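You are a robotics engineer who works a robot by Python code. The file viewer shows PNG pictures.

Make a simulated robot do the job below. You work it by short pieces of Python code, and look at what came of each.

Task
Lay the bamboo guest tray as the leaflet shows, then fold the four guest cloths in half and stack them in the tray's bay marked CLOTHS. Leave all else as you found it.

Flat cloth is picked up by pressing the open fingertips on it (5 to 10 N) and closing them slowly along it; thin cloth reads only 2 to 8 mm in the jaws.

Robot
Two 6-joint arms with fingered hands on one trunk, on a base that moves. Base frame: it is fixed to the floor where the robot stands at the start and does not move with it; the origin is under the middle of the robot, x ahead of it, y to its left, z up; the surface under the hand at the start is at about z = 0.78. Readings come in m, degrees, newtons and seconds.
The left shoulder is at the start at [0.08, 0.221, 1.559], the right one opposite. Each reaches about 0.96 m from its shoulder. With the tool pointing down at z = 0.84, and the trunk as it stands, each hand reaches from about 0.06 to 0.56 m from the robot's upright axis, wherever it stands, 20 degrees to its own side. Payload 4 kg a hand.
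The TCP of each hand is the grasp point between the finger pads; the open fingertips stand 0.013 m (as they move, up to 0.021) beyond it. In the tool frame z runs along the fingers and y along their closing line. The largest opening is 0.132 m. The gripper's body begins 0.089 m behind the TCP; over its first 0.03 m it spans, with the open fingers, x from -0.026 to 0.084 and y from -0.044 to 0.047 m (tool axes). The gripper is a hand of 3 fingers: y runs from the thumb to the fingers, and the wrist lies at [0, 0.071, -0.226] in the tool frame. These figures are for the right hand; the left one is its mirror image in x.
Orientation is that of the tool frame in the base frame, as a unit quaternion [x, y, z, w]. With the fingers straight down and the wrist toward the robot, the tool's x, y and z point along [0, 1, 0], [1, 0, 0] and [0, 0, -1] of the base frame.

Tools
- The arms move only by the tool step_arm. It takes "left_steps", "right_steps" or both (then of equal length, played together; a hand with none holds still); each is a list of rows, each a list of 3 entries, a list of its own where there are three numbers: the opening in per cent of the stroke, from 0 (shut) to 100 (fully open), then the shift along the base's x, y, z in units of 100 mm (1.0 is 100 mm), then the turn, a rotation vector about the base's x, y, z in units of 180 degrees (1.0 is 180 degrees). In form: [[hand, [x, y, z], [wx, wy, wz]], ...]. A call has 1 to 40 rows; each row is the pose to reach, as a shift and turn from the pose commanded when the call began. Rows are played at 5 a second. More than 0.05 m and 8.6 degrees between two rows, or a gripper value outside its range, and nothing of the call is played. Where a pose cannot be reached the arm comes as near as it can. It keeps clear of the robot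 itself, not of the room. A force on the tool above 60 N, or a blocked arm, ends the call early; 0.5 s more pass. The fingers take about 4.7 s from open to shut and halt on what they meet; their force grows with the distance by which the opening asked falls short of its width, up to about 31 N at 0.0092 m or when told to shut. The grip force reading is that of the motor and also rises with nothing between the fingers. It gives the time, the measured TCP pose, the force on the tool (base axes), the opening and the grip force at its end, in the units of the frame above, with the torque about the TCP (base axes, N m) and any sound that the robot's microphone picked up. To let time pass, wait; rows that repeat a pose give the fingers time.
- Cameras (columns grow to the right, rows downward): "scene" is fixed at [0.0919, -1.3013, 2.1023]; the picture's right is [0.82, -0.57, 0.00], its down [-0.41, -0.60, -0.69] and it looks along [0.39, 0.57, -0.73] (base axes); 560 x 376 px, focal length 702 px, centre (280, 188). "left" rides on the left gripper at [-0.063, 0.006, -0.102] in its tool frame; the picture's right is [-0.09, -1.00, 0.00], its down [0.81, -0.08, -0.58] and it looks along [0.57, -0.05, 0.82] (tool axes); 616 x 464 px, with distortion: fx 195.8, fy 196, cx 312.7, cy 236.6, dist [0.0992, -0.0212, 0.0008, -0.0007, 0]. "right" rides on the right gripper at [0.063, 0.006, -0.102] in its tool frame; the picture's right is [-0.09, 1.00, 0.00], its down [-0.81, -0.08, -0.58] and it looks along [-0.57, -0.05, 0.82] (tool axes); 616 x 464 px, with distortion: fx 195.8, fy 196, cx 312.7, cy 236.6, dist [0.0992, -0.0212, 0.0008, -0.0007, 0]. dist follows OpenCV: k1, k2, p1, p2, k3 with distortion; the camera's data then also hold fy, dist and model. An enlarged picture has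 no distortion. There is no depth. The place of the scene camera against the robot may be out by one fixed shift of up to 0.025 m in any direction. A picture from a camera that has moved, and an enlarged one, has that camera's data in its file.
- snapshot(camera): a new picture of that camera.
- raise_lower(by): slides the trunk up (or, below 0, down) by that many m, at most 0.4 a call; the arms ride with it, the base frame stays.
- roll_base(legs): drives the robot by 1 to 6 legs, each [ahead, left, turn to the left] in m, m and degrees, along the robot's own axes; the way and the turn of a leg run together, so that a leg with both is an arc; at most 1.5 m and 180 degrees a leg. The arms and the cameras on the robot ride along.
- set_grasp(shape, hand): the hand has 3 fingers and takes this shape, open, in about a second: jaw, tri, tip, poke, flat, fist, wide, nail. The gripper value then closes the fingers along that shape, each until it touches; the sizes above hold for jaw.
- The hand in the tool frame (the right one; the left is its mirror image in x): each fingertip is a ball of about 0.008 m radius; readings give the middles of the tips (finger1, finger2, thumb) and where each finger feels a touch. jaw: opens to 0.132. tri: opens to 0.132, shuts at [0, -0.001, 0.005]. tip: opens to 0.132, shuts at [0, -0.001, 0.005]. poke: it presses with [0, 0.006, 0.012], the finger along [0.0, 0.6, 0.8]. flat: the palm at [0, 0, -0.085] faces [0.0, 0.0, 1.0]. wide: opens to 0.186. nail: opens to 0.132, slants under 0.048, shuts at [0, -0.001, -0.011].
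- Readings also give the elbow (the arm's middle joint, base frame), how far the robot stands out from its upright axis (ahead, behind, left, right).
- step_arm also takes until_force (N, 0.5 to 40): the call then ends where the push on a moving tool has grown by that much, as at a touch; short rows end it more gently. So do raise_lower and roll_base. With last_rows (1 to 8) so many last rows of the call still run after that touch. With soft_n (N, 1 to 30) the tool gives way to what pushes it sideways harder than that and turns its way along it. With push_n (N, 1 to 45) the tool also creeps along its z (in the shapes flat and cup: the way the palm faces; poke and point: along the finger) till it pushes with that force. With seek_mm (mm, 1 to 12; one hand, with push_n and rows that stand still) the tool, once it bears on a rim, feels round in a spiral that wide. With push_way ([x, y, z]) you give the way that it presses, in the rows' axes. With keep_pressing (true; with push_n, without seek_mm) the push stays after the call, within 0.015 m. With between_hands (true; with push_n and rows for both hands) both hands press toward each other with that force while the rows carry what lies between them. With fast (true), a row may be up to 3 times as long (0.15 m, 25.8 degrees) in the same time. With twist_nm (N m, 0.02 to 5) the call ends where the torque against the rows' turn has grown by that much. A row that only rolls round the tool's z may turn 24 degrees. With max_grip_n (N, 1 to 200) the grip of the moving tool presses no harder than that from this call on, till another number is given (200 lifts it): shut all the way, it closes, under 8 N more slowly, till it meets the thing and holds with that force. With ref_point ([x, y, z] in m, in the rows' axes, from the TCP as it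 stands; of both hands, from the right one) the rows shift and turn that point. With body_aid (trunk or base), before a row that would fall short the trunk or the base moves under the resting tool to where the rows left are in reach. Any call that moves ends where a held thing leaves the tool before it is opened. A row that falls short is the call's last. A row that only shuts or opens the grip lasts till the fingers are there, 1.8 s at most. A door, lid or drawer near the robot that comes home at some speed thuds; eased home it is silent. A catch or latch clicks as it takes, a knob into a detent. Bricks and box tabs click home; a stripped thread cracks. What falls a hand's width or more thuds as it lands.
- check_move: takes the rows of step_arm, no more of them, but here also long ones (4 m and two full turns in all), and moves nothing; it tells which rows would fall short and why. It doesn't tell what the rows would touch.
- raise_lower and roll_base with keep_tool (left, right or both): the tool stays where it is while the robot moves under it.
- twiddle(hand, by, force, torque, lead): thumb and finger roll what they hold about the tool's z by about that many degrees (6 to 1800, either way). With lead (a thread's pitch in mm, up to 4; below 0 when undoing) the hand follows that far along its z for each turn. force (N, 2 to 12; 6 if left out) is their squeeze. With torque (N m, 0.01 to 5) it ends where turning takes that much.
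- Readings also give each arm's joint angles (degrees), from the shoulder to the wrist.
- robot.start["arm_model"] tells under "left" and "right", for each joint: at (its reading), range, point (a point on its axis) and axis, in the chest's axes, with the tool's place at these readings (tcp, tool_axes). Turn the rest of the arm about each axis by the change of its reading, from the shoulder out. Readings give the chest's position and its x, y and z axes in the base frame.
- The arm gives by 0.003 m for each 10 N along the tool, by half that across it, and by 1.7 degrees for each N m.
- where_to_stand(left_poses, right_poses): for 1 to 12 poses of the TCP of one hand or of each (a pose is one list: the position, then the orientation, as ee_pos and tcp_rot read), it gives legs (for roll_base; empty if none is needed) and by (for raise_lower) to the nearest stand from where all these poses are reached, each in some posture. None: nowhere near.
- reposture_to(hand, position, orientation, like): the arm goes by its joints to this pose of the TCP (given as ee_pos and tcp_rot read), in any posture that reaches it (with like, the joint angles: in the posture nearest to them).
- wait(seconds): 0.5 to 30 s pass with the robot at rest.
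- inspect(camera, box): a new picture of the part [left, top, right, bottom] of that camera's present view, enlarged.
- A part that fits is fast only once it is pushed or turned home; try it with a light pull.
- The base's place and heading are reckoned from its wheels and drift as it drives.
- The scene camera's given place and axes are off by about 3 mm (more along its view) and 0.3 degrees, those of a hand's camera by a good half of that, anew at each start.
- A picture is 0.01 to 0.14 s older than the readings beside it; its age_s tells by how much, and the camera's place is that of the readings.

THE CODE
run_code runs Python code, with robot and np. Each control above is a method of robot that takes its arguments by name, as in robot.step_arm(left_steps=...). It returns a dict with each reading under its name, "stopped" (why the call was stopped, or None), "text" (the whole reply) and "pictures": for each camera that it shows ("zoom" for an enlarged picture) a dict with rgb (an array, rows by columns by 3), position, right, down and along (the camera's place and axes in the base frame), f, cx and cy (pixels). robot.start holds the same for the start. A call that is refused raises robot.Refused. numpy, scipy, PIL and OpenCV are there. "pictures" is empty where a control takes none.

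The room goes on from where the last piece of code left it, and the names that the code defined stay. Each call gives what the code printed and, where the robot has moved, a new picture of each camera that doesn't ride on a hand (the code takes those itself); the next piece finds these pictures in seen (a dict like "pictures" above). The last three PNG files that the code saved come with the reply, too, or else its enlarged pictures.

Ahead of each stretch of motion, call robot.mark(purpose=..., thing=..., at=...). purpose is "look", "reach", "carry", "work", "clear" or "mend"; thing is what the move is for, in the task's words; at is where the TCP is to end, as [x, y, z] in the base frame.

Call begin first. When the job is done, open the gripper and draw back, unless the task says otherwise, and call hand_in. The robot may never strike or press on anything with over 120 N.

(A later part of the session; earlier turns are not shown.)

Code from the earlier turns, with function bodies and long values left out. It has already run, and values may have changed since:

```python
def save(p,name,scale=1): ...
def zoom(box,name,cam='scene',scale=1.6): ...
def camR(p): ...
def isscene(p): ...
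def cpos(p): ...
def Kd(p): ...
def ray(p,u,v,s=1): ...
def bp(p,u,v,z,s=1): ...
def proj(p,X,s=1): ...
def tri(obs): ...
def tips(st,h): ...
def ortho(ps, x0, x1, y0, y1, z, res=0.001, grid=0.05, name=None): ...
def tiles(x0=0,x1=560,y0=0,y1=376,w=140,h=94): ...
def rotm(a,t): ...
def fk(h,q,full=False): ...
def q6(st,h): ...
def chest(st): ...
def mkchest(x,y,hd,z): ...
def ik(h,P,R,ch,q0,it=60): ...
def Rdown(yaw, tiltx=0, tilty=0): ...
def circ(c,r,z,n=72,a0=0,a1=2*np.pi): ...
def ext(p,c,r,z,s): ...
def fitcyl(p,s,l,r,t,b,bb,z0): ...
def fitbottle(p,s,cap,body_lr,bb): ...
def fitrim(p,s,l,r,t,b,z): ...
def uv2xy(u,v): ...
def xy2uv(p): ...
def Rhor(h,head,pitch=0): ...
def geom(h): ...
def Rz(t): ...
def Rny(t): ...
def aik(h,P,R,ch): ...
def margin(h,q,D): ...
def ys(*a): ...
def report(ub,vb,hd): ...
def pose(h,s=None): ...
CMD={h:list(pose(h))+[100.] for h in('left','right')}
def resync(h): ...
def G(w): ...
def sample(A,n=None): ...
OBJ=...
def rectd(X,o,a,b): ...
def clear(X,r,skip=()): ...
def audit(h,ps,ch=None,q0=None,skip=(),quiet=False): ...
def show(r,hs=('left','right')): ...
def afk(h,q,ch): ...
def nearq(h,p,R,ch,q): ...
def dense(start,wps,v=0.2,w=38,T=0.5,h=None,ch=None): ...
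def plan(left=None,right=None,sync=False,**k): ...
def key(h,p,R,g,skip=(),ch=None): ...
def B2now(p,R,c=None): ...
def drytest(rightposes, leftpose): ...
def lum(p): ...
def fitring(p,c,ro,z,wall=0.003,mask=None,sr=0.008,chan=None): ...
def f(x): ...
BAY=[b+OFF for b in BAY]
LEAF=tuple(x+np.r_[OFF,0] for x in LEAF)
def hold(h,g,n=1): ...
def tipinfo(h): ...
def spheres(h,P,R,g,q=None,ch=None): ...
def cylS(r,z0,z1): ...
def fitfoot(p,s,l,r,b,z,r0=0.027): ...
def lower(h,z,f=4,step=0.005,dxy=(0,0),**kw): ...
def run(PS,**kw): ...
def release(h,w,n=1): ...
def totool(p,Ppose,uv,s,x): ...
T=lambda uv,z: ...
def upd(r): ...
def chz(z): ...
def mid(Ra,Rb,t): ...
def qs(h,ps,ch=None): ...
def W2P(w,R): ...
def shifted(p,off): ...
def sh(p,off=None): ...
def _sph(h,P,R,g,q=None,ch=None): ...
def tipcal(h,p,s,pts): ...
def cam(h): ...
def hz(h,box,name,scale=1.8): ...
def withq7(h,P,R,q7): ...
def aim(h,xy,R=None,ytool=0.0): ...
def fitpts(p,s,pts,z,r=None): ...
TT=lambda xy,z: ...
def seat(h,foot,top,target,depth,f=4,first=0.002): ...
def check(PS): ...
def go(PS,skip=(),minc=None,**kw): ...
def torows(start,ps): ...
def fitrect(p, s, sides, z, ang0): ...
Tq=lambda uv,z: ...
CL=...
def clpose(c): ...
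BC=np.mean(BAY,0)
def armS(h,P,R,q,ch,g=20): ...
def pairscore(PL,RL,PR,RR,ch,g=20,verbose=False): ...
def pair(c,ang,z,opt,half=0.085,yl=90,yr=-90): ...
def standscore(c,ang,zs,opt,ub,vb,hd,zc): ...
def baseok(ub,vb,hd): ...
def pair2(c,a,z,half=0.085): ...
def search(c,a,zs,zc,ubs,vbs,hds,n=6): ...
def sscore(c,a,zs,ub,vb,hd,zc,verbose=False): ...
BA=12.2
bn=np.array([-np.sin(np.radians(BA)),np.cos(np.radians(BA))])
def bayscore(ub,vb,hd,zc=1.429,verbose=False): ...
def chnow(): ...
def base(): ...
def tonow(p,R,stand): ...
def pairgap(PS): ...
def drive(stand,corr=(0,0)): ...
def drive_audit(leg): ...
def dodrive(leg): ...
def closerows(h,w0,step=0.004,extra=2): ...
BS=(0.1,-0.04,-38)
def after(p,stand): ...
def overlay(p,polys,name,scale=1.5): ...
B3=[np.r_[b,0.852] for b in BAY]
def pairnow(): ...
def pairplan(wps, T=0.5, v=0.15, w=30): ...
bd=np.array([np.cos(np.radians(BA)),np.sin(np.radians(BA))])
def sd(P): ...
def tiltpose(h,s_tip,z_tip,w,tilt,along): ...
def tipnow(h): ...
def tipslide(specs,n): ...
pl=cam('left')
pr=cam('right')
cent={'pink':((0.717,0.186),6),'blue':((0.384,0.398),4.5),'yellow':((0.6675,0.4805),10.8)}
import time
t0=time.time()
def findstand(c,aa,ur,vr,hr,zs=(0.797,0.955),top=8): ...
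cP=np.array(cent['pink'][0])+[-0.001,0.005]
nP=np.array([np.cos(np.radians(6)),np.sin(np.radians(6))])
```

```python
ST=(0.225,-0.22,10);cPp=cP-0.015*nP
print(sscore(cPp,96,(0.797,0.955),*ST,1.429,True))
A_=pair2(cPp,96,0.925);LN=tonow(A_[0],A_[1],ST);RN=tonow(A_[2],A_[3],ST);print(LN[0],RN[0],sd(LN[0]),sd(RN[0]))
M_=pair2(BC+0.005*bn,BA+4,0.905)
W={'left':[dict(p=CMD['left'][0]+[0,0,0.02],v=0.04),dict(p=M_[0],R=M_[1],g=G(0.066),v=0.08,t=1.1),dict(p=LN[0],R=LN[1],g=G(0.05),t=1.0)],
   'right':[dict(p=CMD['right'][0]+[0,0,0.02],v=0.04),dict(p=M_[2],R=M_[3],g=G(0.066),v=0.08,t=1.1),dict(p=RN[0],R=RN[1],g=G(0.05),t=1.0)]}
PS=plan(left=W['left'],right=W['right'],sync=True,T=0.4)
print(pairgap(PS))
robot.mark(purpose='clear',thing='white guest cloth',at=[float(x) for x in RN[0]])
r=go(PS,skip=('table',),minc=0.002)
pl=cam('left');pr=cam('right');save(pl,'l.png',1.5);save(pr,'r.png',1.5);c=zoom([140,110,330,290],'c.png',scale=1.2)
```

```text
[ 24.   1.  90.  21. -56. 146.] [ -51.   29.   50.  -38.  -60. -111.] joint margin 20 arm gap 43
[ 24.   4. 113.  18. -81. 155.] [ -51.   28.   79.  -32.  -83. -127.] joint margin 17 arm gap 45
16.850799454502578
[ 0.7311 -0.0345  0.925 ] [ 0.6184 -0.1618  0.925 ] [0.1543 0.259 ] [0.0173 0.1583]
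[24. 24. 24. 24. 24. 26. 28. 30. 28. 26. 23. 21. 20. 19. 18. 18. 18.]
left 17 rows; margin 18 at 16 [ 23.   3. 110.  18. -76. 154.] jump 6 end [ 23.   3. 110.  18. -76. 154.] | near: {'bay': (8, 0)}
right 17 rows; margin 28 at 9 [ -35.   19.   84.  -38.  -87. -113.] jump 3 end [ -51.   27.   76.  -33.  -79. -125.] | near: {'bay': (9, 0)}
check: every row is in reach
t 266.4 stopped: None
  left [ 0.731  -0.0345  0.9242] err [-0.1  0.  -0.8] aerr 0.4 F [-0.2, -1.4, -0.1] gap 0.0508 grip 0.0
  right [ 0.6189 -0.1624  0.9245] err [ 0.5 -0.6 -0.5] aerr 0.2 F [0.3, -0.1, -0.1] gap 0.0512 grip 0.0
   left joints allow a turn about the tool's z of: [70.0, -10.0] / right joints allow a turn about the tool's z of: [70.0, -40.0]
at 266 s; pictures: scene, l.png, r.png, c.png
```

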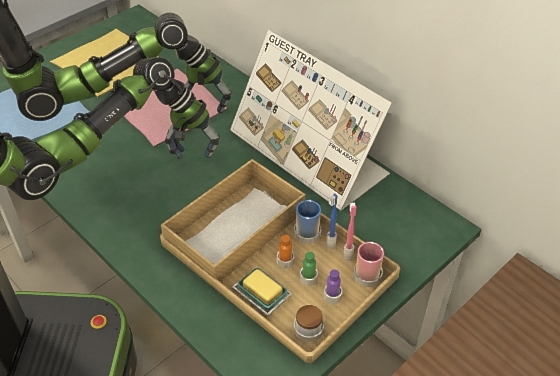

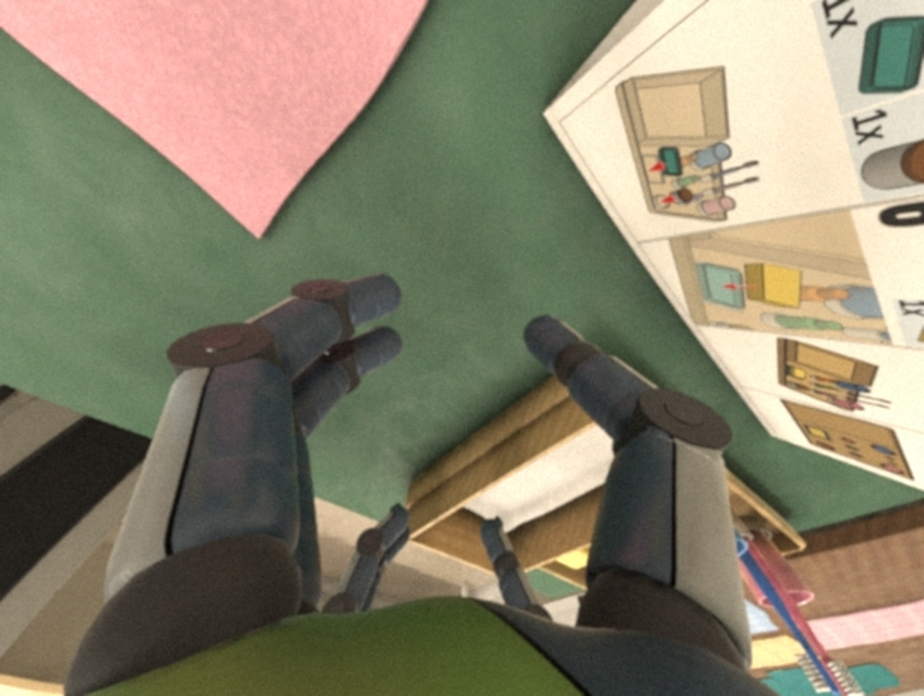

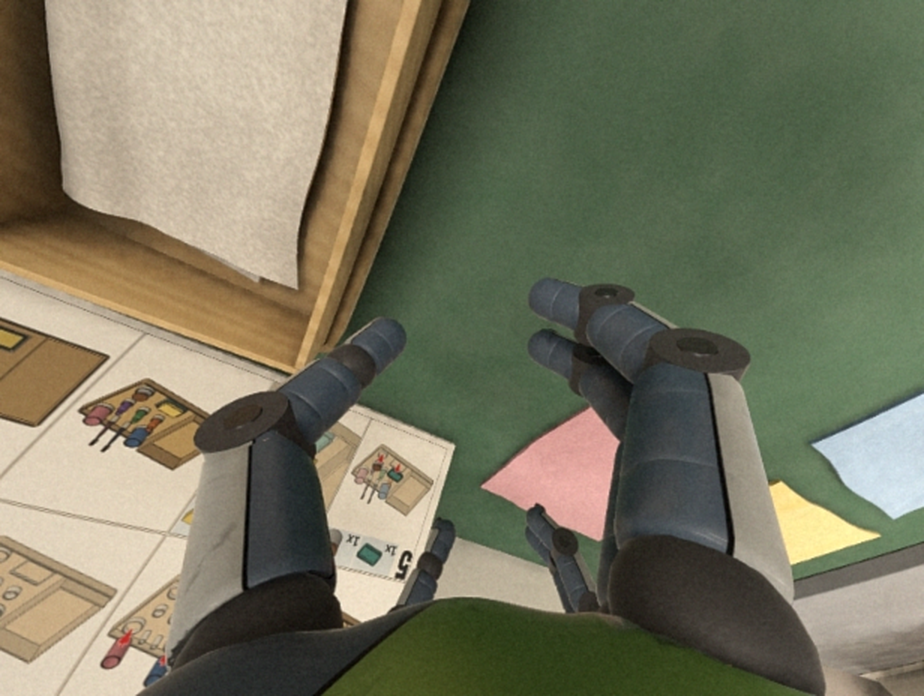

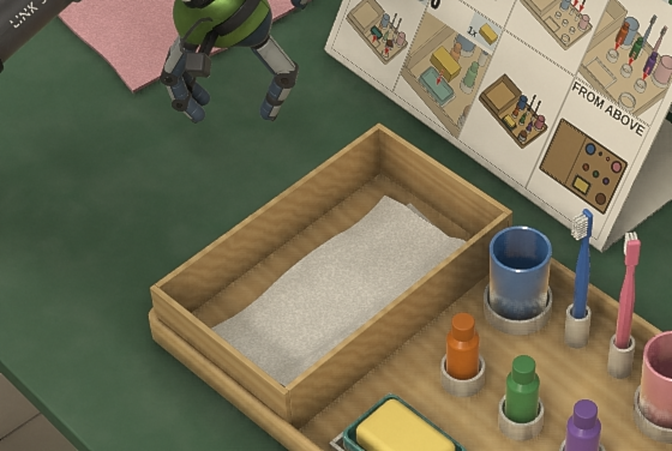

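```python
print('top far',sd(bp(pr,298,289,0.794,1.5)),'bottom far',sd(bp(pr,258,283,0.792,1.5)),'fold far',sd(bp(pr,64,190,0.797,1.5)),[sd(bp(pr,u,v,0.796,1.5)) for u,v in((303,205),(326,130),(344,10))])
b_=hz('right',[0,0,280,230],'b.png',scale=1.5);c=zoom([175,165,305,280],'c.png',scale=1.5)
```

```text
top far [0.1201 0.0576] bottom far [0.1326 0.03  ] fold far [ 0.1254 -0.0769] [array([0.0544, 0.0481]), array([0.006 , 0.0512]), array([-0.0454,  0.0476])]
at 266 s; pictures: b.png, c.png
```

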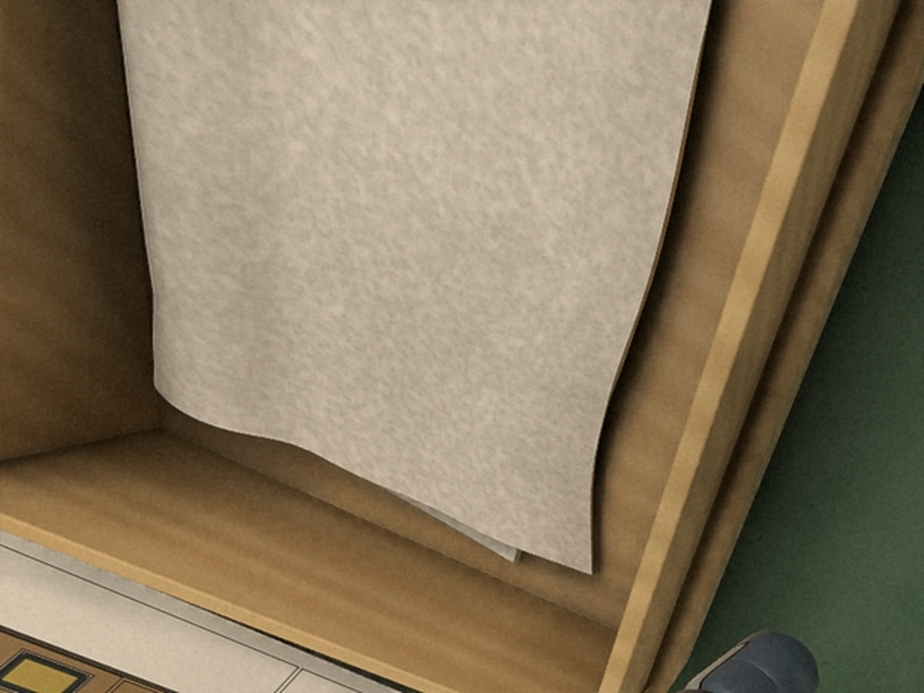

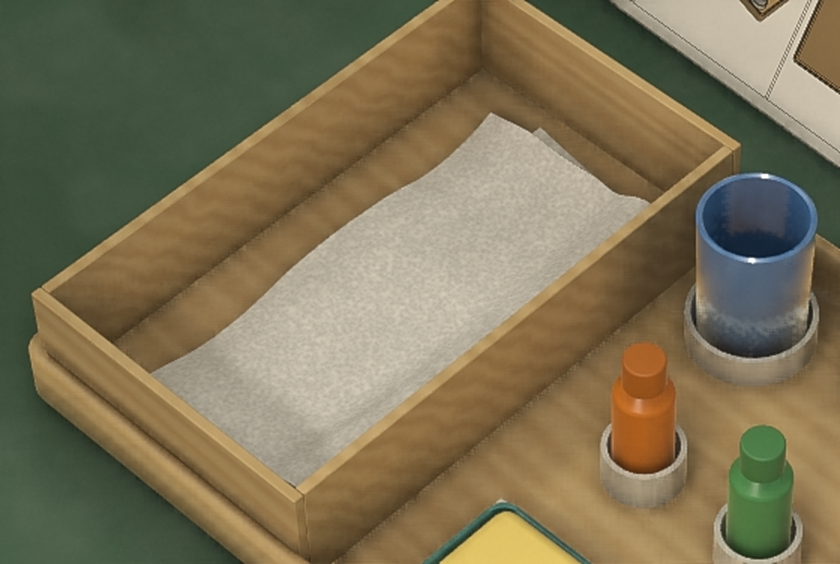

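```python
leg=drive(ST);m=drive_audit(leg);print(m)
assert m>0.02
robot.mark(purpose='reach',thing='pink guest cloth',at=[float(x) for x in pair2(cPp,96,0.80)[2]])
r=dodrive(leg);show(r)
pl=cam('left');pr=cam('right');save(pl,'l.png',1.5);save(pr,'r.png',1.5)
```

```text
drive [ 0.193 -0.12  47.5  ] {}
0.06952354008340285
base [ 0.2583 -0.1797 10.    ] [ 0.2243 -0.2207] stopped None t 268.8
t 268.8 stopped: None
  left [0.6874 0.2758 0.9246] err [0. 0. 0.] aerr 0.0 F [0.5, -0.9, 0.1] gap 0.0508 grip 0.1
  right [0.7072 0.107  0.9246] err [0. 0. 0.] aerr 0.0 F [0.6, 0.1, -0.2] gap 0.0512 grip 0.1
at 269 s; pictures: scene, l.png, r.png
```

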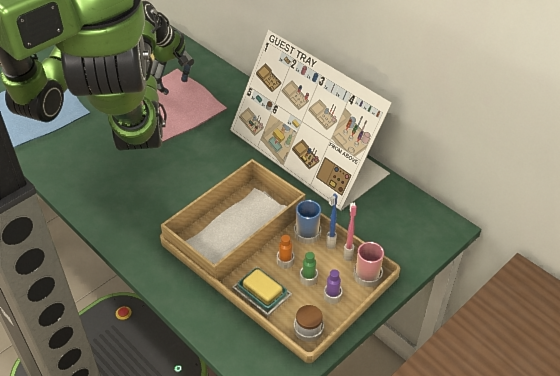

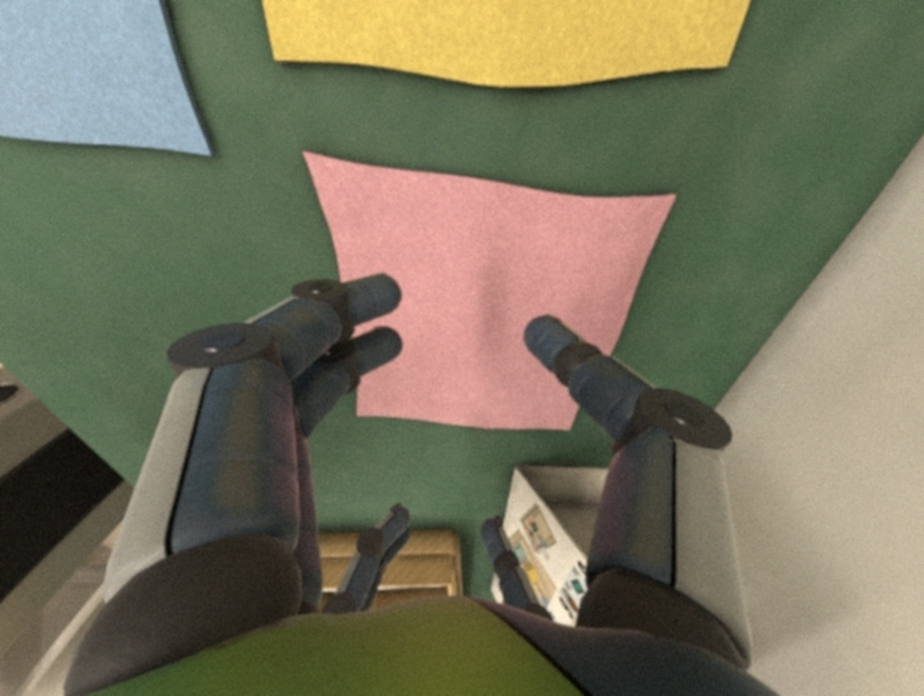

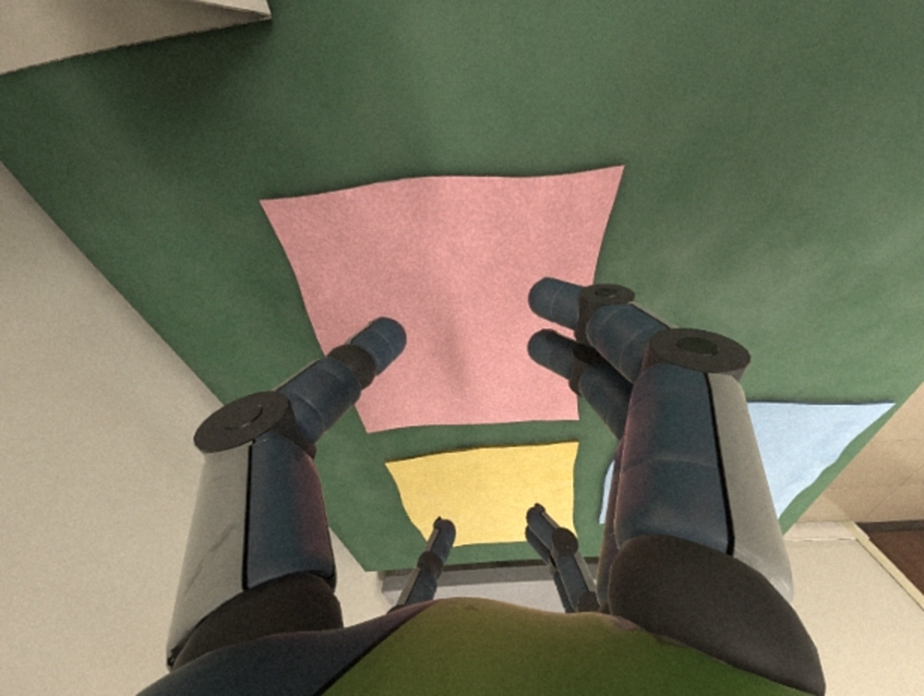

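```python
def meas(Lp,Rp,z=0.7845):
    # order FL,FR,NR,NL ; None where hidden
    out=[]
    for i in range(4):
        e=[bp(p,*pts[i],z,1.5)[:2] for p,pts in((pl,Lp),(pr,Rp)) if pts[i] is not None]
        print(i,np.round(e,4).tolist());out.append(np.mean(e,0))
    c,a=clpose(out);out=np.array(out);print('centre',c.round(4),'angle',round(a,2),'sides',np.linalg.norm(out-np.roll(out,-1,0),axis=1).round(4))
    return c,a,out
cP,aP,cs=meas([(676,194),(570,430),(358,415),(303,151)],[(367,433),(260,200),(624,165),(578,420)])
```

```text
0 [[0.8249, 0.3347], [0.8263, 0.3344]]
1 [[0.8524, 0.0866], [0.8542, 0.0845]]
2 [[0.6018, 0.0615], [0.6037, 0.0577]]
3 [[0.5725, 0.3086], [0.5744, 0.3065]]
centre [0.7138 0.1968] angle 6.28 sides [0.2505 0.2519 0.2496 0.2536]
at 269 s; pictures: none, as the robot has not moved
```

```python
def pick(c,a,name,off=0.0135,w=0.05):
    n=np.array([np.cos(np.radians(a)),np.sin(np.radians(a))]);A_=pair2(c-off*n,a+90,0.800);B_=pair2(c-off*n,a+90,0.825)
    robot.mark(purpose='reach',thing=name,at=[float(x) for x in A_[2]])
    PS=plan(left=[dict(p=B_[0],R=B_[1],g=G(w),v=0.13),dict(p=A_[0],v=0.05)],right=[dict(p=B_[2],R=B_[3],g=G(w),v=0.13),dict(p=A_[2],v=0.05)],sync=True,T=0.4)
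    print(pairgap(PS))
    r=go(PS,skip=('table',),minc=0.005)
    assert not r['stopped']
    robot.mark(purpose='work',thing=name,at=[float(x) for x in A_[2]])
    r=run({h:hold(h,G(w),5)+closerows(h,w,extra=1) for h in('left','right')},push_n=7,max_grip_n=15)
    for h in('left','right'): print(h,'offset',round(float((pose(h)[0][:2]-c)@n),4))
    return r
r=pick(cP,aP,'pink guest cloth')
pl=cam('left');pr=cam('right');save(pl,'l.png',1.5);save(pr,'r.png',1.5)
```

```text
[18. 19. 21. 22. 23. 24. 22. 20. 19.]
left 9 rows; margin 18 at 0 [ 23.   2. 109.  18. -75. 154.] jump 4 end [ 23.   1.  90.  21. -57. 146.] | near: {}
right 9 rows; margin 19 at 8 [ -51.   30.   50.  -38.  -60. -111.] jump 5 end [ -51.   30.   50.  -38.  -60. -111.] | near: {}
check: every row is in reach
t 271.0 stopped: None
  left [0.6907 0.2797 0.8003] err [-0.4 -0.1  0.3] aerr 0.3 F [0.0, -1.1, 0.3] gap 0.0508 grip 0.1
  right [0.7094 0.1107 0.8001] err [-0.3 -0.2  0.1] aerr 0.2 F [0.4, 0.9, -0.1] gap 0.0512 grip 0.1
   left joints allow a turn about the tool's z of: [110.0, -10.0] / right joints allow a turn about the tool's z of: [40.0, -40.0]
t 276.9 stopped: None
  left [0.6904 0.2798 0.7952] err [-0.7 -0.  -4.8] aerr 0.2 F [-0.7, -1.1, 6.6] gap 0.014 grip 15.1
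  right [0.7087 0.1118 0.7946] err [-1.   0.9 -5.4] aerr 0.5 F [-2.5, 0.3, 6.4] gap 0.014 grip 14.9
   left_mean force: [-1.65, -1.05, 6.07] / right_mean force: [-1.5, -0.07, 6.05] / left joints allow a turn about the tool's z of: [110.0, -10.0] / right joints allow a turn about the tool's z of: [30.0, -40.0]
left offset -0.0142
right offset -0.0143
at 277 s; pictures: scene, l.png, r.png
```

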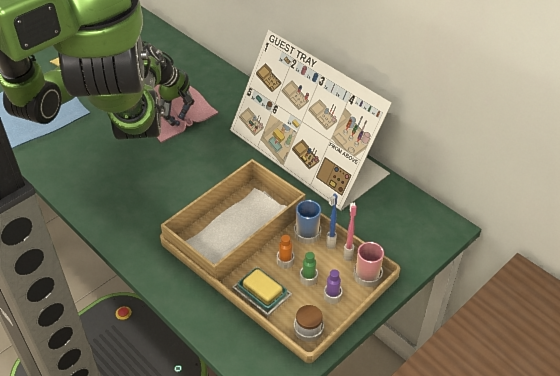

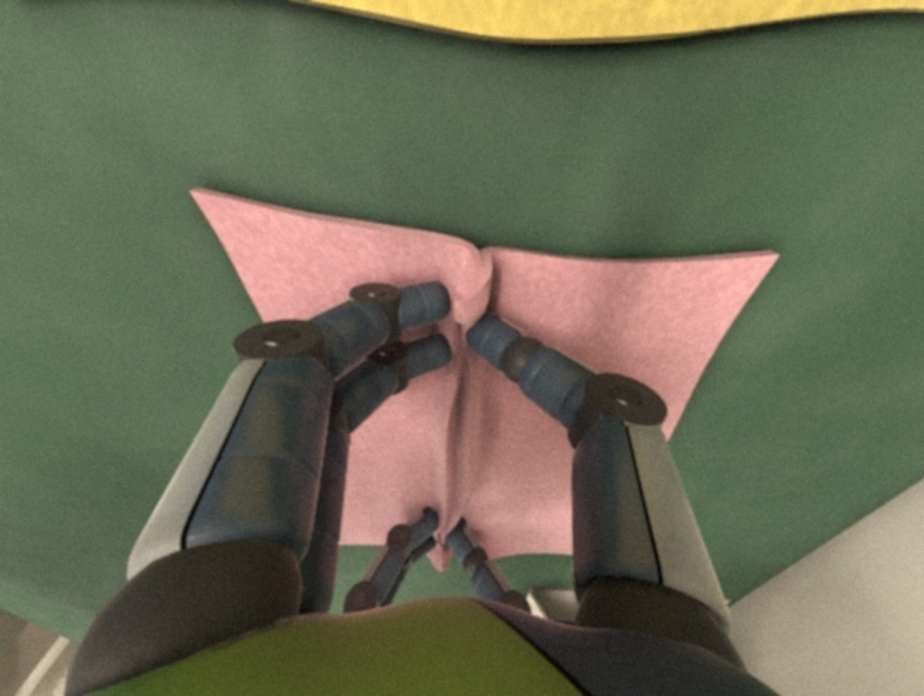

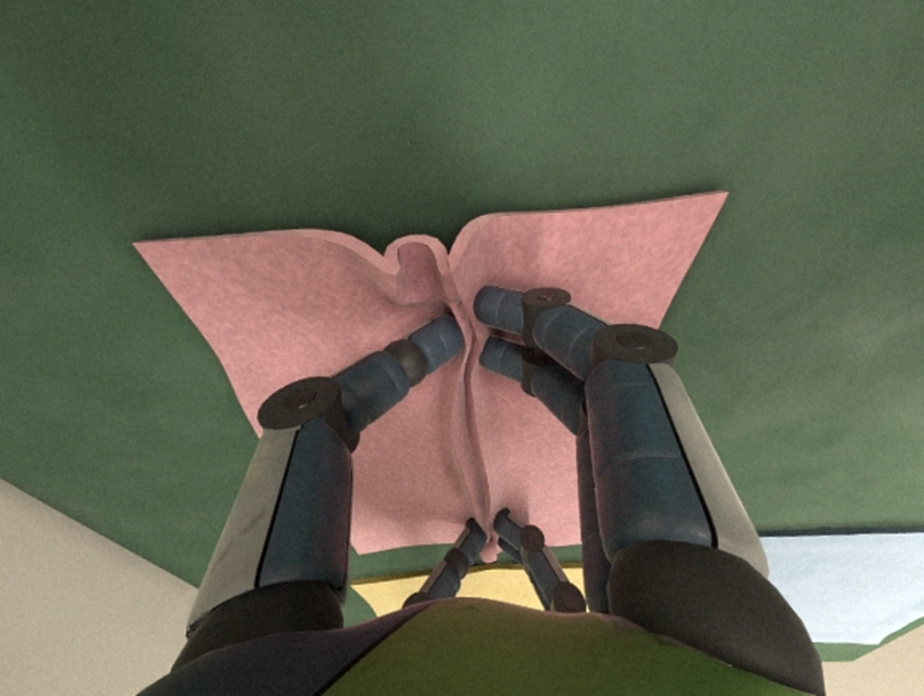

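```python
def liftcloth(name,zz=0.96):
    robot.mark(purpose='work',thing=name,at=[float(x) for x in np.r_[CMD['right'][0][:2],zz]])
    PS=pairplan([dict(z=0.815,v=0.04),dict(z=zz,v=0.09)]);print(pairgap(PS))
    return go(PS,skip=('table',),minc=0)
for nm,p,pts in(('L',pl,[(779,255),(190,190)]),('R',pr,[(133,243),(728,192)])):
    print(nm,[np.round((bp(p,u,v,0.7845,1.5)[:2]-pose('left' if nm=='L' else 'right')[0][:2])@Rz(np.radians(aP))[:2,:2],4) for u,v in pts])
r=liftcloth('pink guest cloth')
pl=cam('left');pr=cam('right');save(pl,'l.png',1.5);save(pr,'r.png',1.5);c=zoom([110,20,260,150],'c.png',scale=1.0)
```

```text
L [array([0.1101, 0.038 ]), array([-0.0904,  0.0406])]
R [array([ 0.1115, -0.0412]), array([-0.0874, -0.04  ])]
[18. 19. 21. 24. 24. 23. 22. 21. 20. 19. 18. 17. 17. 16.]
left 14 rows; margin 16 at 13 [ 24.   5. 113.  18. -82. 156.] jump 3 end [ 24.   5. 113.  18. -82. 156.] | near: {}
right 14 rows; margin 18 at 0 [ -51.   30.   48.  -38.  -59. -111.] jump 4 end [ -51.   29.   79.  -32.  -82. -128.] | near: {}
check: every row is in reach
t 280.2 stopped: None
  left [0.6914 0.2795 0.957 ] err [ 1.  -0.3 -3.3] aerr 0.1 F [0.0, -1.3, -0.4] gap 0.011 grip 15.0
  right [0.7091 0.1113 0.9559] err [ 0.4 -0.5 -3.8] aerr 0.2 F [0.2, 1.5, -0.8] gap 0.012 grip 15.0
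   left joints allow a turn about the tool's z of: [60.0, -10.0] / right joints allow a turn about the tool's z of: [60.0, -40.0]
at 282 s; pictures: scene, l.png, r.png, c.png
```

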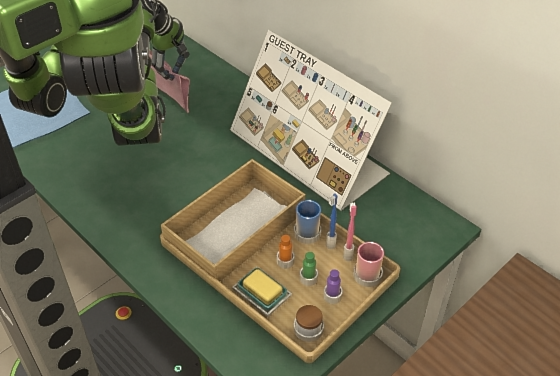

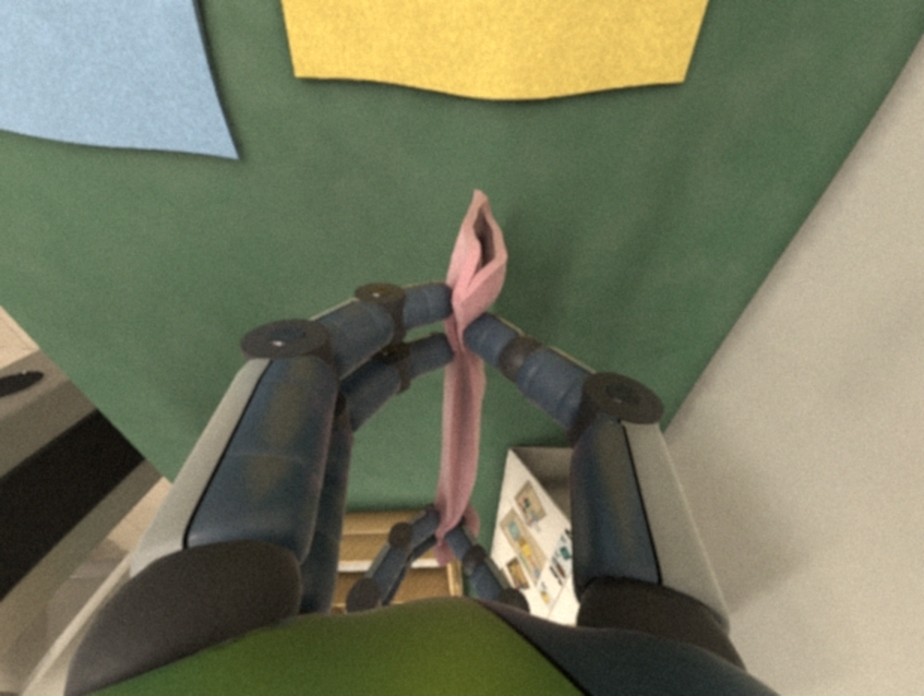

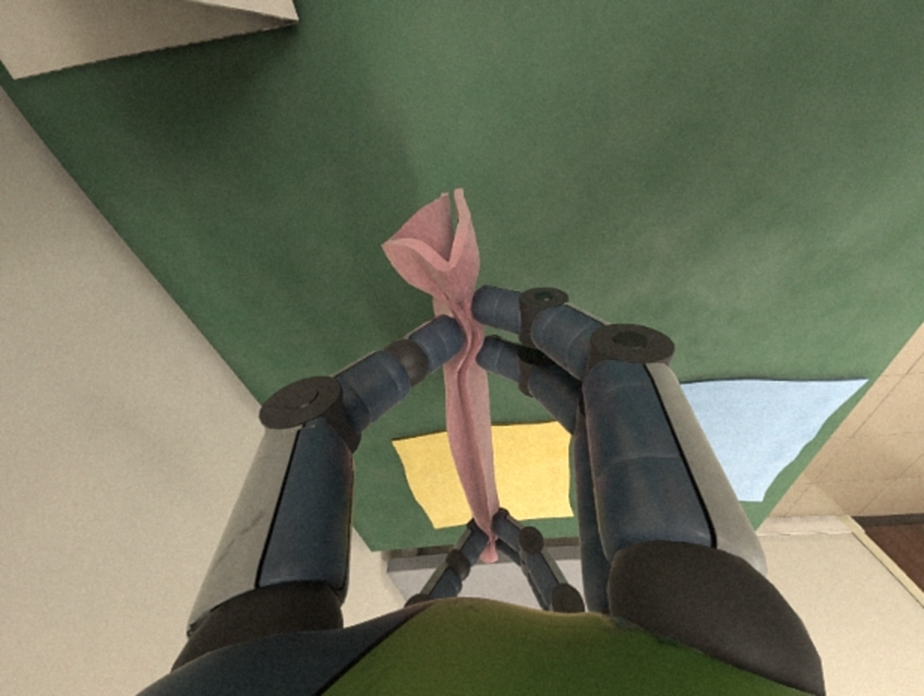

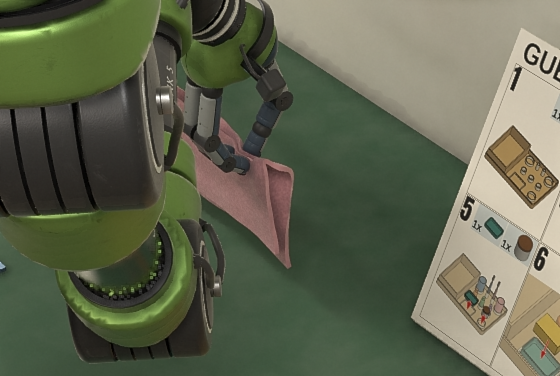

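```python
def clothpath(leg):
    b=base();out=[]
    d=CMD['left'][0]-CMD['right'][0];d/=np.linalg.norm(d);E=[CMD['left'][0]+0.045*d,CMD['right'][0]-0.045*d]
    for s in np.linspace(0,1,9):
        th=np.radians(leg[2])*s;dd=Rz(np.radians(b[2])+th/2)[:2,:2]@np.array(leg[:2])*s*np.sinc(th/2/np.pi)
        out.append([sd(Rz(th)@(e-np.r_[b[:2],0])+np.r_[b[:2]+dd,0]).round(2).tolist() for e in E])
    print(out);return np.array(out)
def tobay(name):
    leg=drive(BS);m=drive_audit(leg);P=clothpath(leg);assert m>0.03 and P[:,:,1].min()>0.115
    robot.mark(purpose='carry',thing=name,at=[float(x) for x in pair2(BC-0.022*bn,BA,0.83)[2]])
    r=dodrive(leg);show(r);return r
r=tobay('pink guest cloth')
pl=cam('left');pr=cam('right')
a=hz('left',[260,215,580,455],'a.png',scale=1.5);overlay(a,[B3],'a.png',1.5)
b_=hz('right',[0,20,340,275],'b.png',scale=1.5);overlay(b_,[B3],'b.png',1.5)
```

```text
drive [ -0.192   0.119 -48.   ] {}
[[[0.19, 0.62], [0.16, 0.36]], [[0.2, 0.58], [0.15, 0.33]], [[0.21, 0.54], [0.13, 0.29]], [[0.22, 0.5], [0.12, 0.26]], [[0.23, 0.45], [0.1, 0.23]], [[0.23, 0.41], [0.07, 0.2]], [[0.22, 0.37], [0.05, 0.17]], [[0.21, 0.32], [0.02, 0.15]], [[0.2, 0.28], [-0.01, 0.13]]]
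base [  0.1042  -0.0259 -37.9   ] [ 0.0983 -0.0431] stopped None t 284.5
t 284.5 stopped: None
  left [ 0.7377 -0.0453  0.9568] err [0. 0. 0.] aerr 0.0 F [-1.4, -2.2, 0.1] gap 0.0096 grip 15.1
  right [ 0.6245 -0.1711  0.9558] err [0. 0. 0.] aerr 0.0 F [1.4, 1.8, -0.6] gap 0.0102 grip 14.9
at 286 s; pictures: scene, a.png, b.png
```

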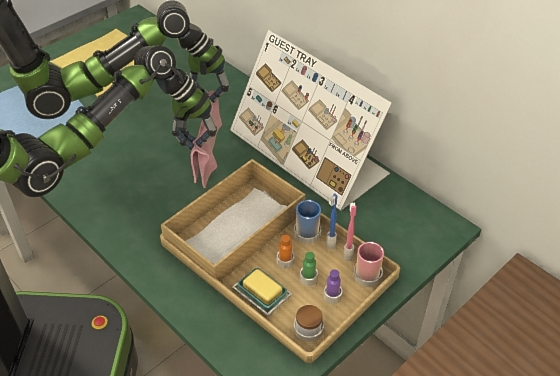

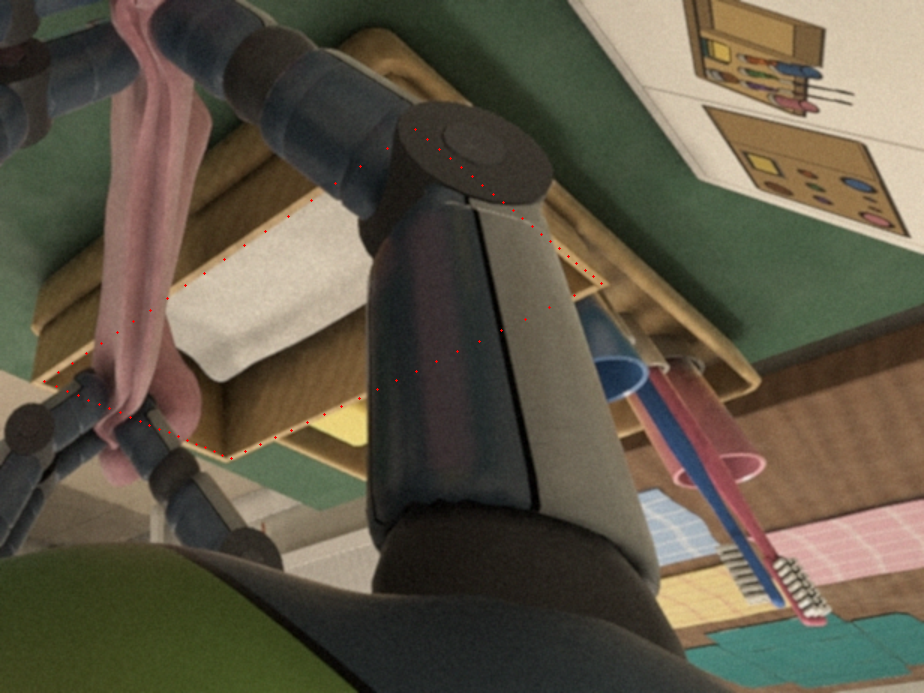

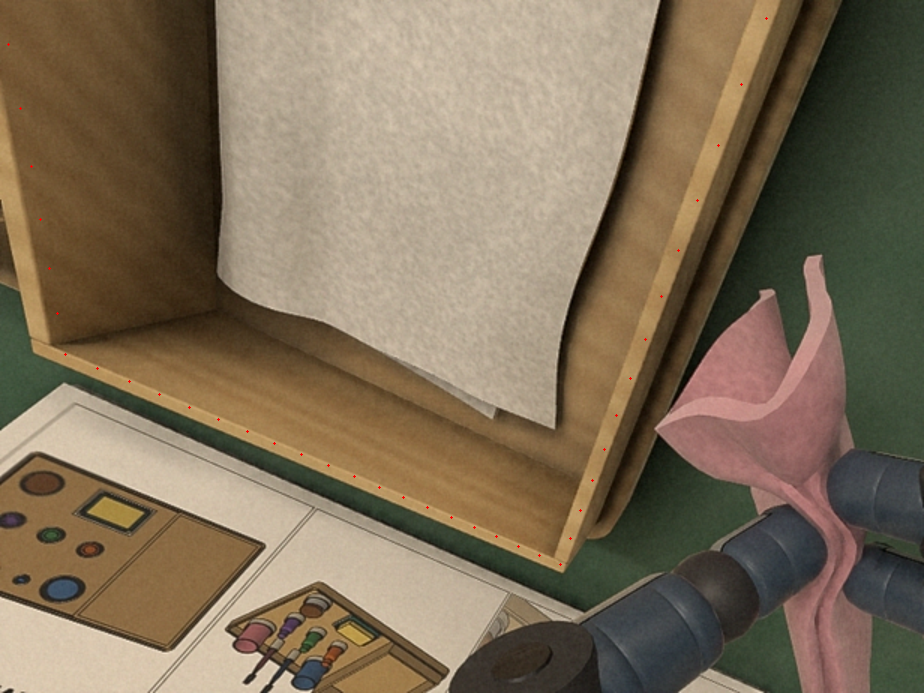

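```python
def sweep(BCx,zend=0.897):
    PS=pairplan([dict(c=BCx+bn*0.16,a=BA+2,z=0.928),dict(c=BCx+bn*0.10,a=BA,z=0.915,v=0.1),dict(c=BCx+bn*0.04,z=zend,v=0.07)])
    print(pairgap(PS));return go(PS,skip=('table',),minc=0.01)
r=sweep(BC-0.004*bn+0.001*bd)
pl=cam('left');pr=cam('right');save(pl,'l.png',1.5);save(pr,'r.png',1.5)
```

```text
[17. 19. 23. 22. 19. 15. 13. 13. 14. 15. 17. 18. 20. 21. 22. 23.]
left 16 rows; margin 17 at 0 [ 23.   5. 112.  18. -81. 155.] jump 4 end [  0.  18.  85.  26. -73. 139.] | near: {'bay': (39, 12)}
right 16 rows; margin 13 at 7 [ -51.   17.   90.  -41. -102. -102.] jump 5 end [ -39.   18.   85.  -39.  -92. -106.] | near: {'bay': (38, 12)}
check: every row is in reach
t 289.6 stopped: None
  left [ 0.7106 -0.2659  0.898 ] err [-0.5  1.   0.5] aerr 0.4 F [-1.8, -0.4, 0.5] gap 0.0094 grip 15.3
  right [ 0.5453 -0.3014  0.8971] err [-0.4  1.3  0.6] aerr 0.4 F [2.3, 0.8, 0.2] gap 0.009 grip 15.1
   left joints allow a turn about the tool's z of: [80.0, -30.0] / right joints allow a turn about the tool's z of: [40.0, -60.0]
at 290 s; pictures: scene, l.png, r.png
```

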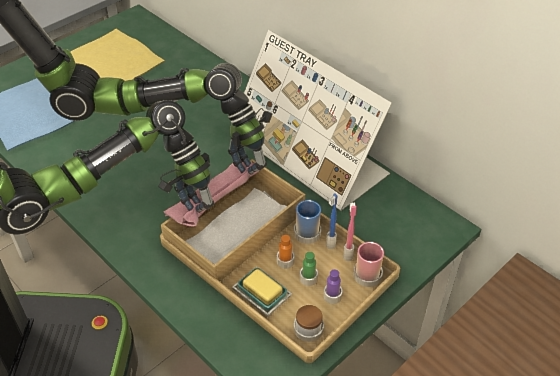

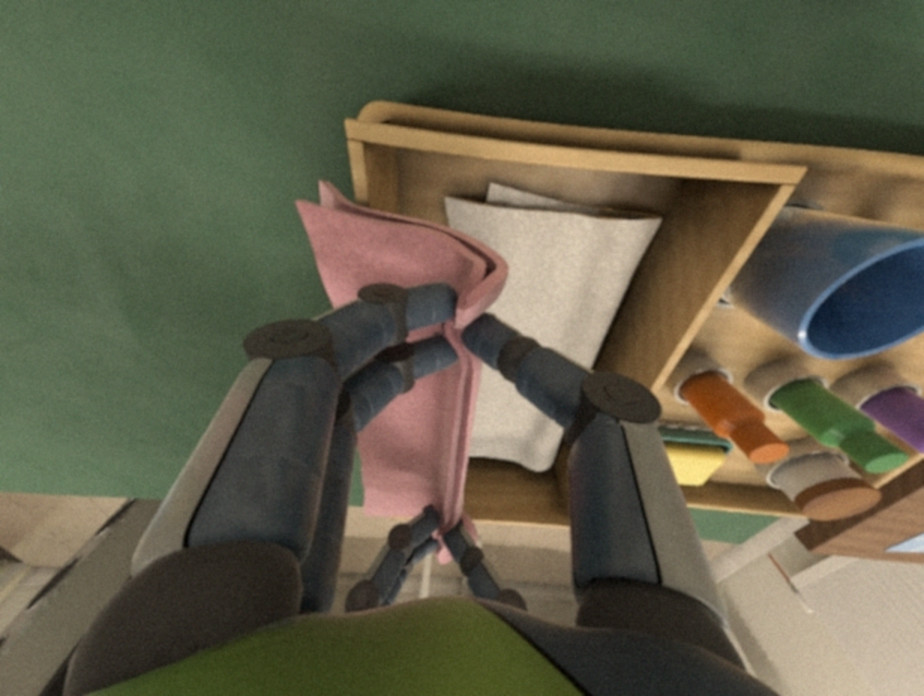

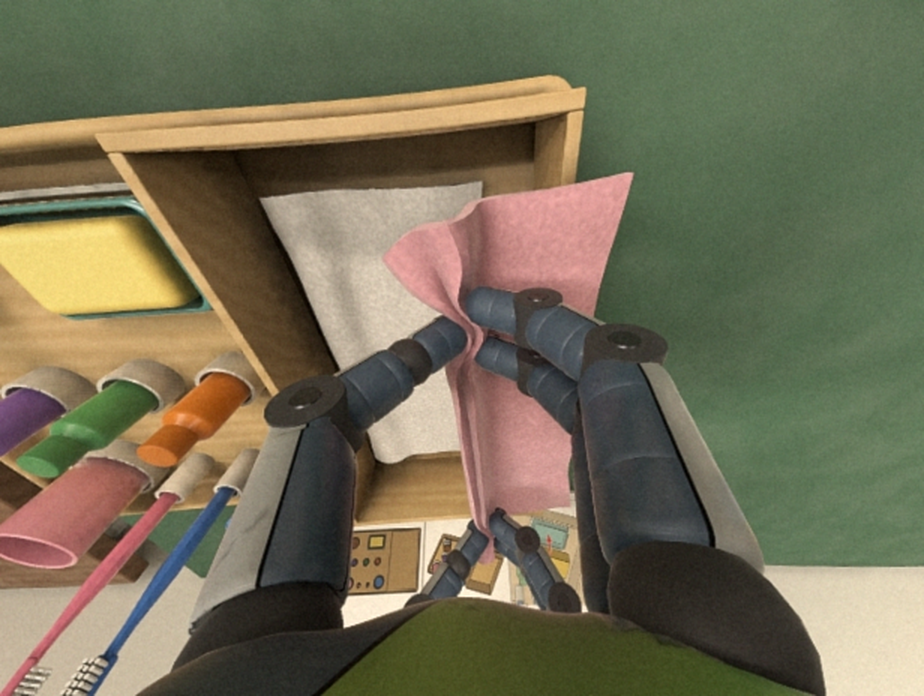

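```python
def baymeas(Lp,Rp):
    P=[sd(bp(p,u,v,0.852,1.5)) for p,pts in((pl,Lp),(pr,Rp)) for u,v in pts];print(np.round(P,4).tolist())
    P=np.array(P);c=P.mean(0);ang=np.degrees(np.arctan2((P[0]+P[1]-P[2]-P[3])[1],(P[0]+P[1]-P[2]-P[3])[0]));print('bay centre',c.round(4),'angle',round(ang,2));return c,ang
cb,ang=baymeas([(362,141),(779,183)],[(566,113),(124,152)])
print('pink',sd(bp(pl,295,201,0.860,1.5)),sd(bp(pl,319,181,0.855,1.5)),sd(bp(pr,633,172,0.860,1.5)))
print('white',sd(bp(pl,444,197,0.795,1.5)),sd(bp(pl,489,183,0.792,1.5)),sd(bp(pl,662,218,0.797,1.5)),sd(bp(pr,482,182,0.795,1.5)),sd(bp(pr,260,198,0.797,1.5)))
print(sd(CMD['left'][0]),sd(CMD['right'][0]))
```

```text
[[0.1441, 0.0841], [0.1437, -0.0862], [-0.1494, 0.0808], [-0.1492, -0.0887]]
bay centre [-0.0027 -0.0025] angle 0.57
pink [0.1212 0.1115] [0.1289 0.1024] [-0.1289  0.1066]
white [0.1209 0.055 ] [0.1303 0.0285] [ 0.1206 -0.0792] [-0.1256  0.0501] [-0.1264 -0.0802]
[0.0856 0.036 ] [-0.0836  0.036 ]
at 290 s; pictures: none, as the robot has not moved
```

```python
a=hz('left',[180,100,350,230],'a.png',scale=1.4);b_=hz('right',[240,90,440,240],'b.png',scale=1.3);c=zoom([150,140,280,240],'c.png',scale=1.4)
```

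```text
at 290 s; pictures: a.png, b.png, c.png
```

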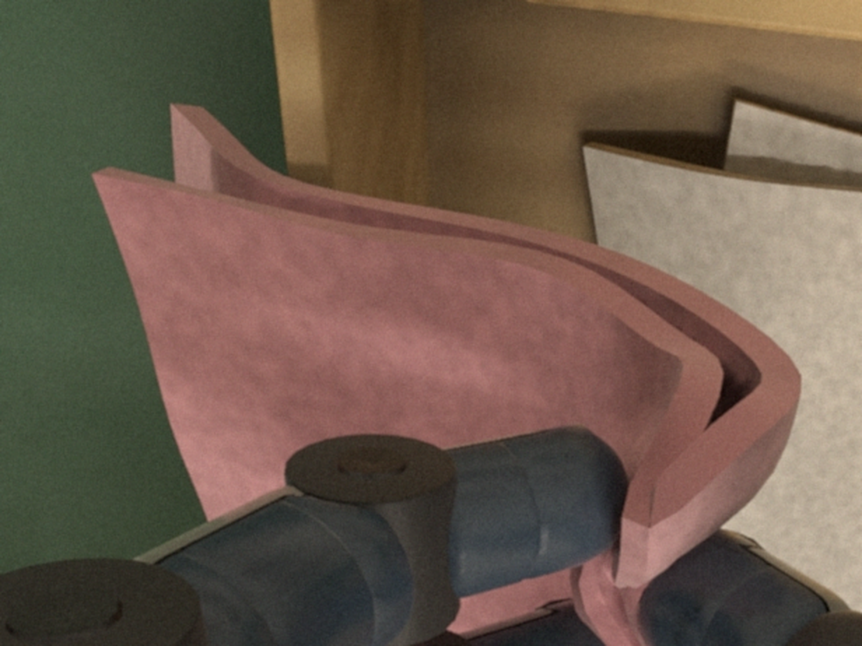

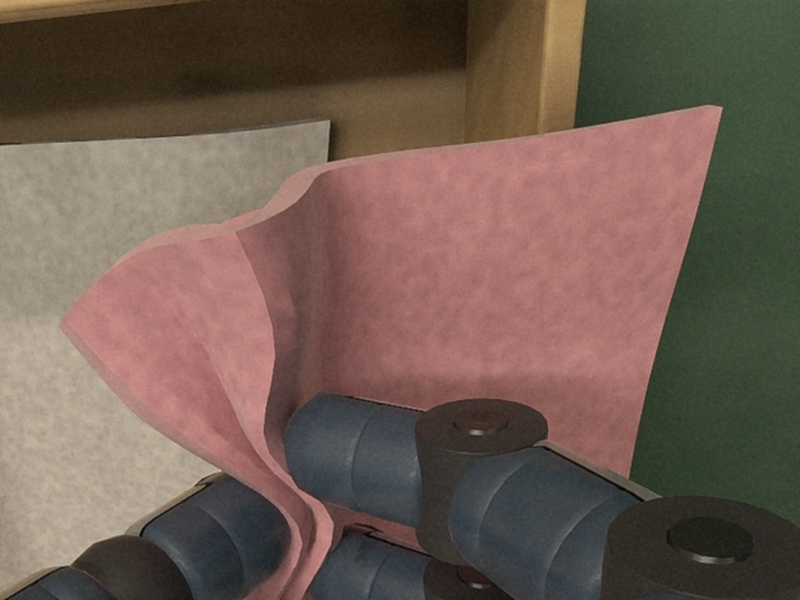

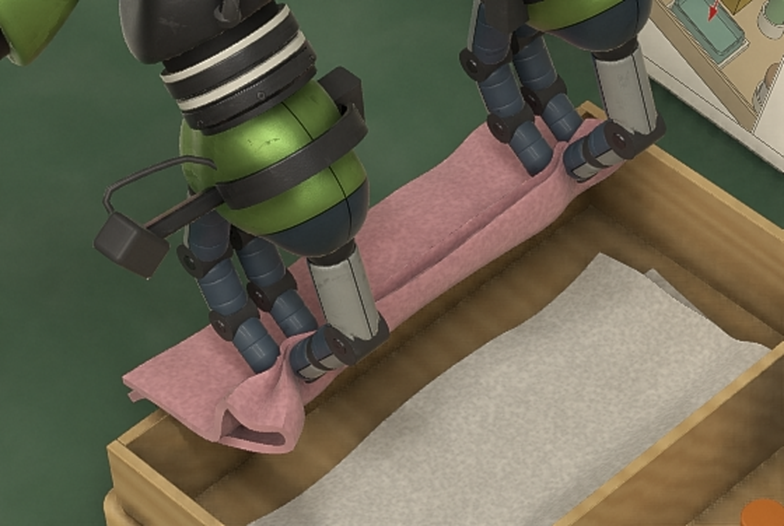

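```python
def rebay(cb,ang):
    global BC,BA,bn,bd,BAY,B3,OBJ,LEAF
    c1=BC+cb[0]*bd+cb[1]*bn;Rr=Rz(np.radians(ang))[:2,:2];c0=BC.copy();T=lambda p:c1+Rr@(np.array(p)[:2]-c0)
    BAY=[T(b) for b in BAY];B3=[np.r_[b,0.852] for b in BAY];OBJ={k:(T(v[0]),v[1],v[2]) for k,v in OBJ.items()};LEAF=tuple(np.r_[T(p),p[2]] for p in LEAF)
    BC=c1;BA=BA+ang;bd=Rr@bd;bn=Rr@bn
rebay(cb,ang*0.6)
def laydown(al,st,zf):
    B=BC+al*bd
    PS=pairplan([dict(c=B+bn*0.012,a=BA,z=zf+0.028,v=0.06),dict(c=B+bn*(st+0.018),z=zf+0.007,v=0.05),dict(c=B+bn*st,z=zf,v=0.04)],T=0.4)
    print(pairgap(PS));return go(PS,skip=('table',),minc=0.002)
r=laydown(0.003,-0.027,0.829)
pl=cam('left');pr=cam('right');save(pl,'l.png',1.5);save(pr,'r.png',1.5);c=zoom([140,110,330,290],'c.png',scale=1.2)
```

```text
[23. 24. 26. 28. 29. 30. 31. 32. 33. 34. 32. 31.]
left 12 rows; margin 31 at 11 [ -4.  27.  60.  27. -56. 135.] jump 3 end [ -4.  27.  60.  27. -56. 135.] | near: {'bay': (11, 11), 'bluecup': (29, 11)}
right 12 rows; margin 23 at 0 [ -39.   18.   84.  -39.  -92. -106.] jump 2 end [ -32.   21.   69.  -39.  -78. -104.] | near: {'bay': (11, 11)}
check: every row is in reach
t 292.6 stopped: None
  left [ 0.7234 -0.3303  0.8302] err [-0.9  0.3  0.7] aerr 0.3 F [-2.6, -0.2, 0.2] gap 0.0094 grip 15.2
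  right [ 0.5582 -0.3663  0.8287] err [-0.9  1.   0.2] aerr 0.3 F [1.9, 0.9, -0.3] gap 0.009 grip 15.0
   left joints allow a turn about the tool's z of: [70.0, -20.0] / right joints allow a turn about the tool's z of: [290.0, -60.0]
at 293 s; pictures: scene, l.png, r.png, c.png
```

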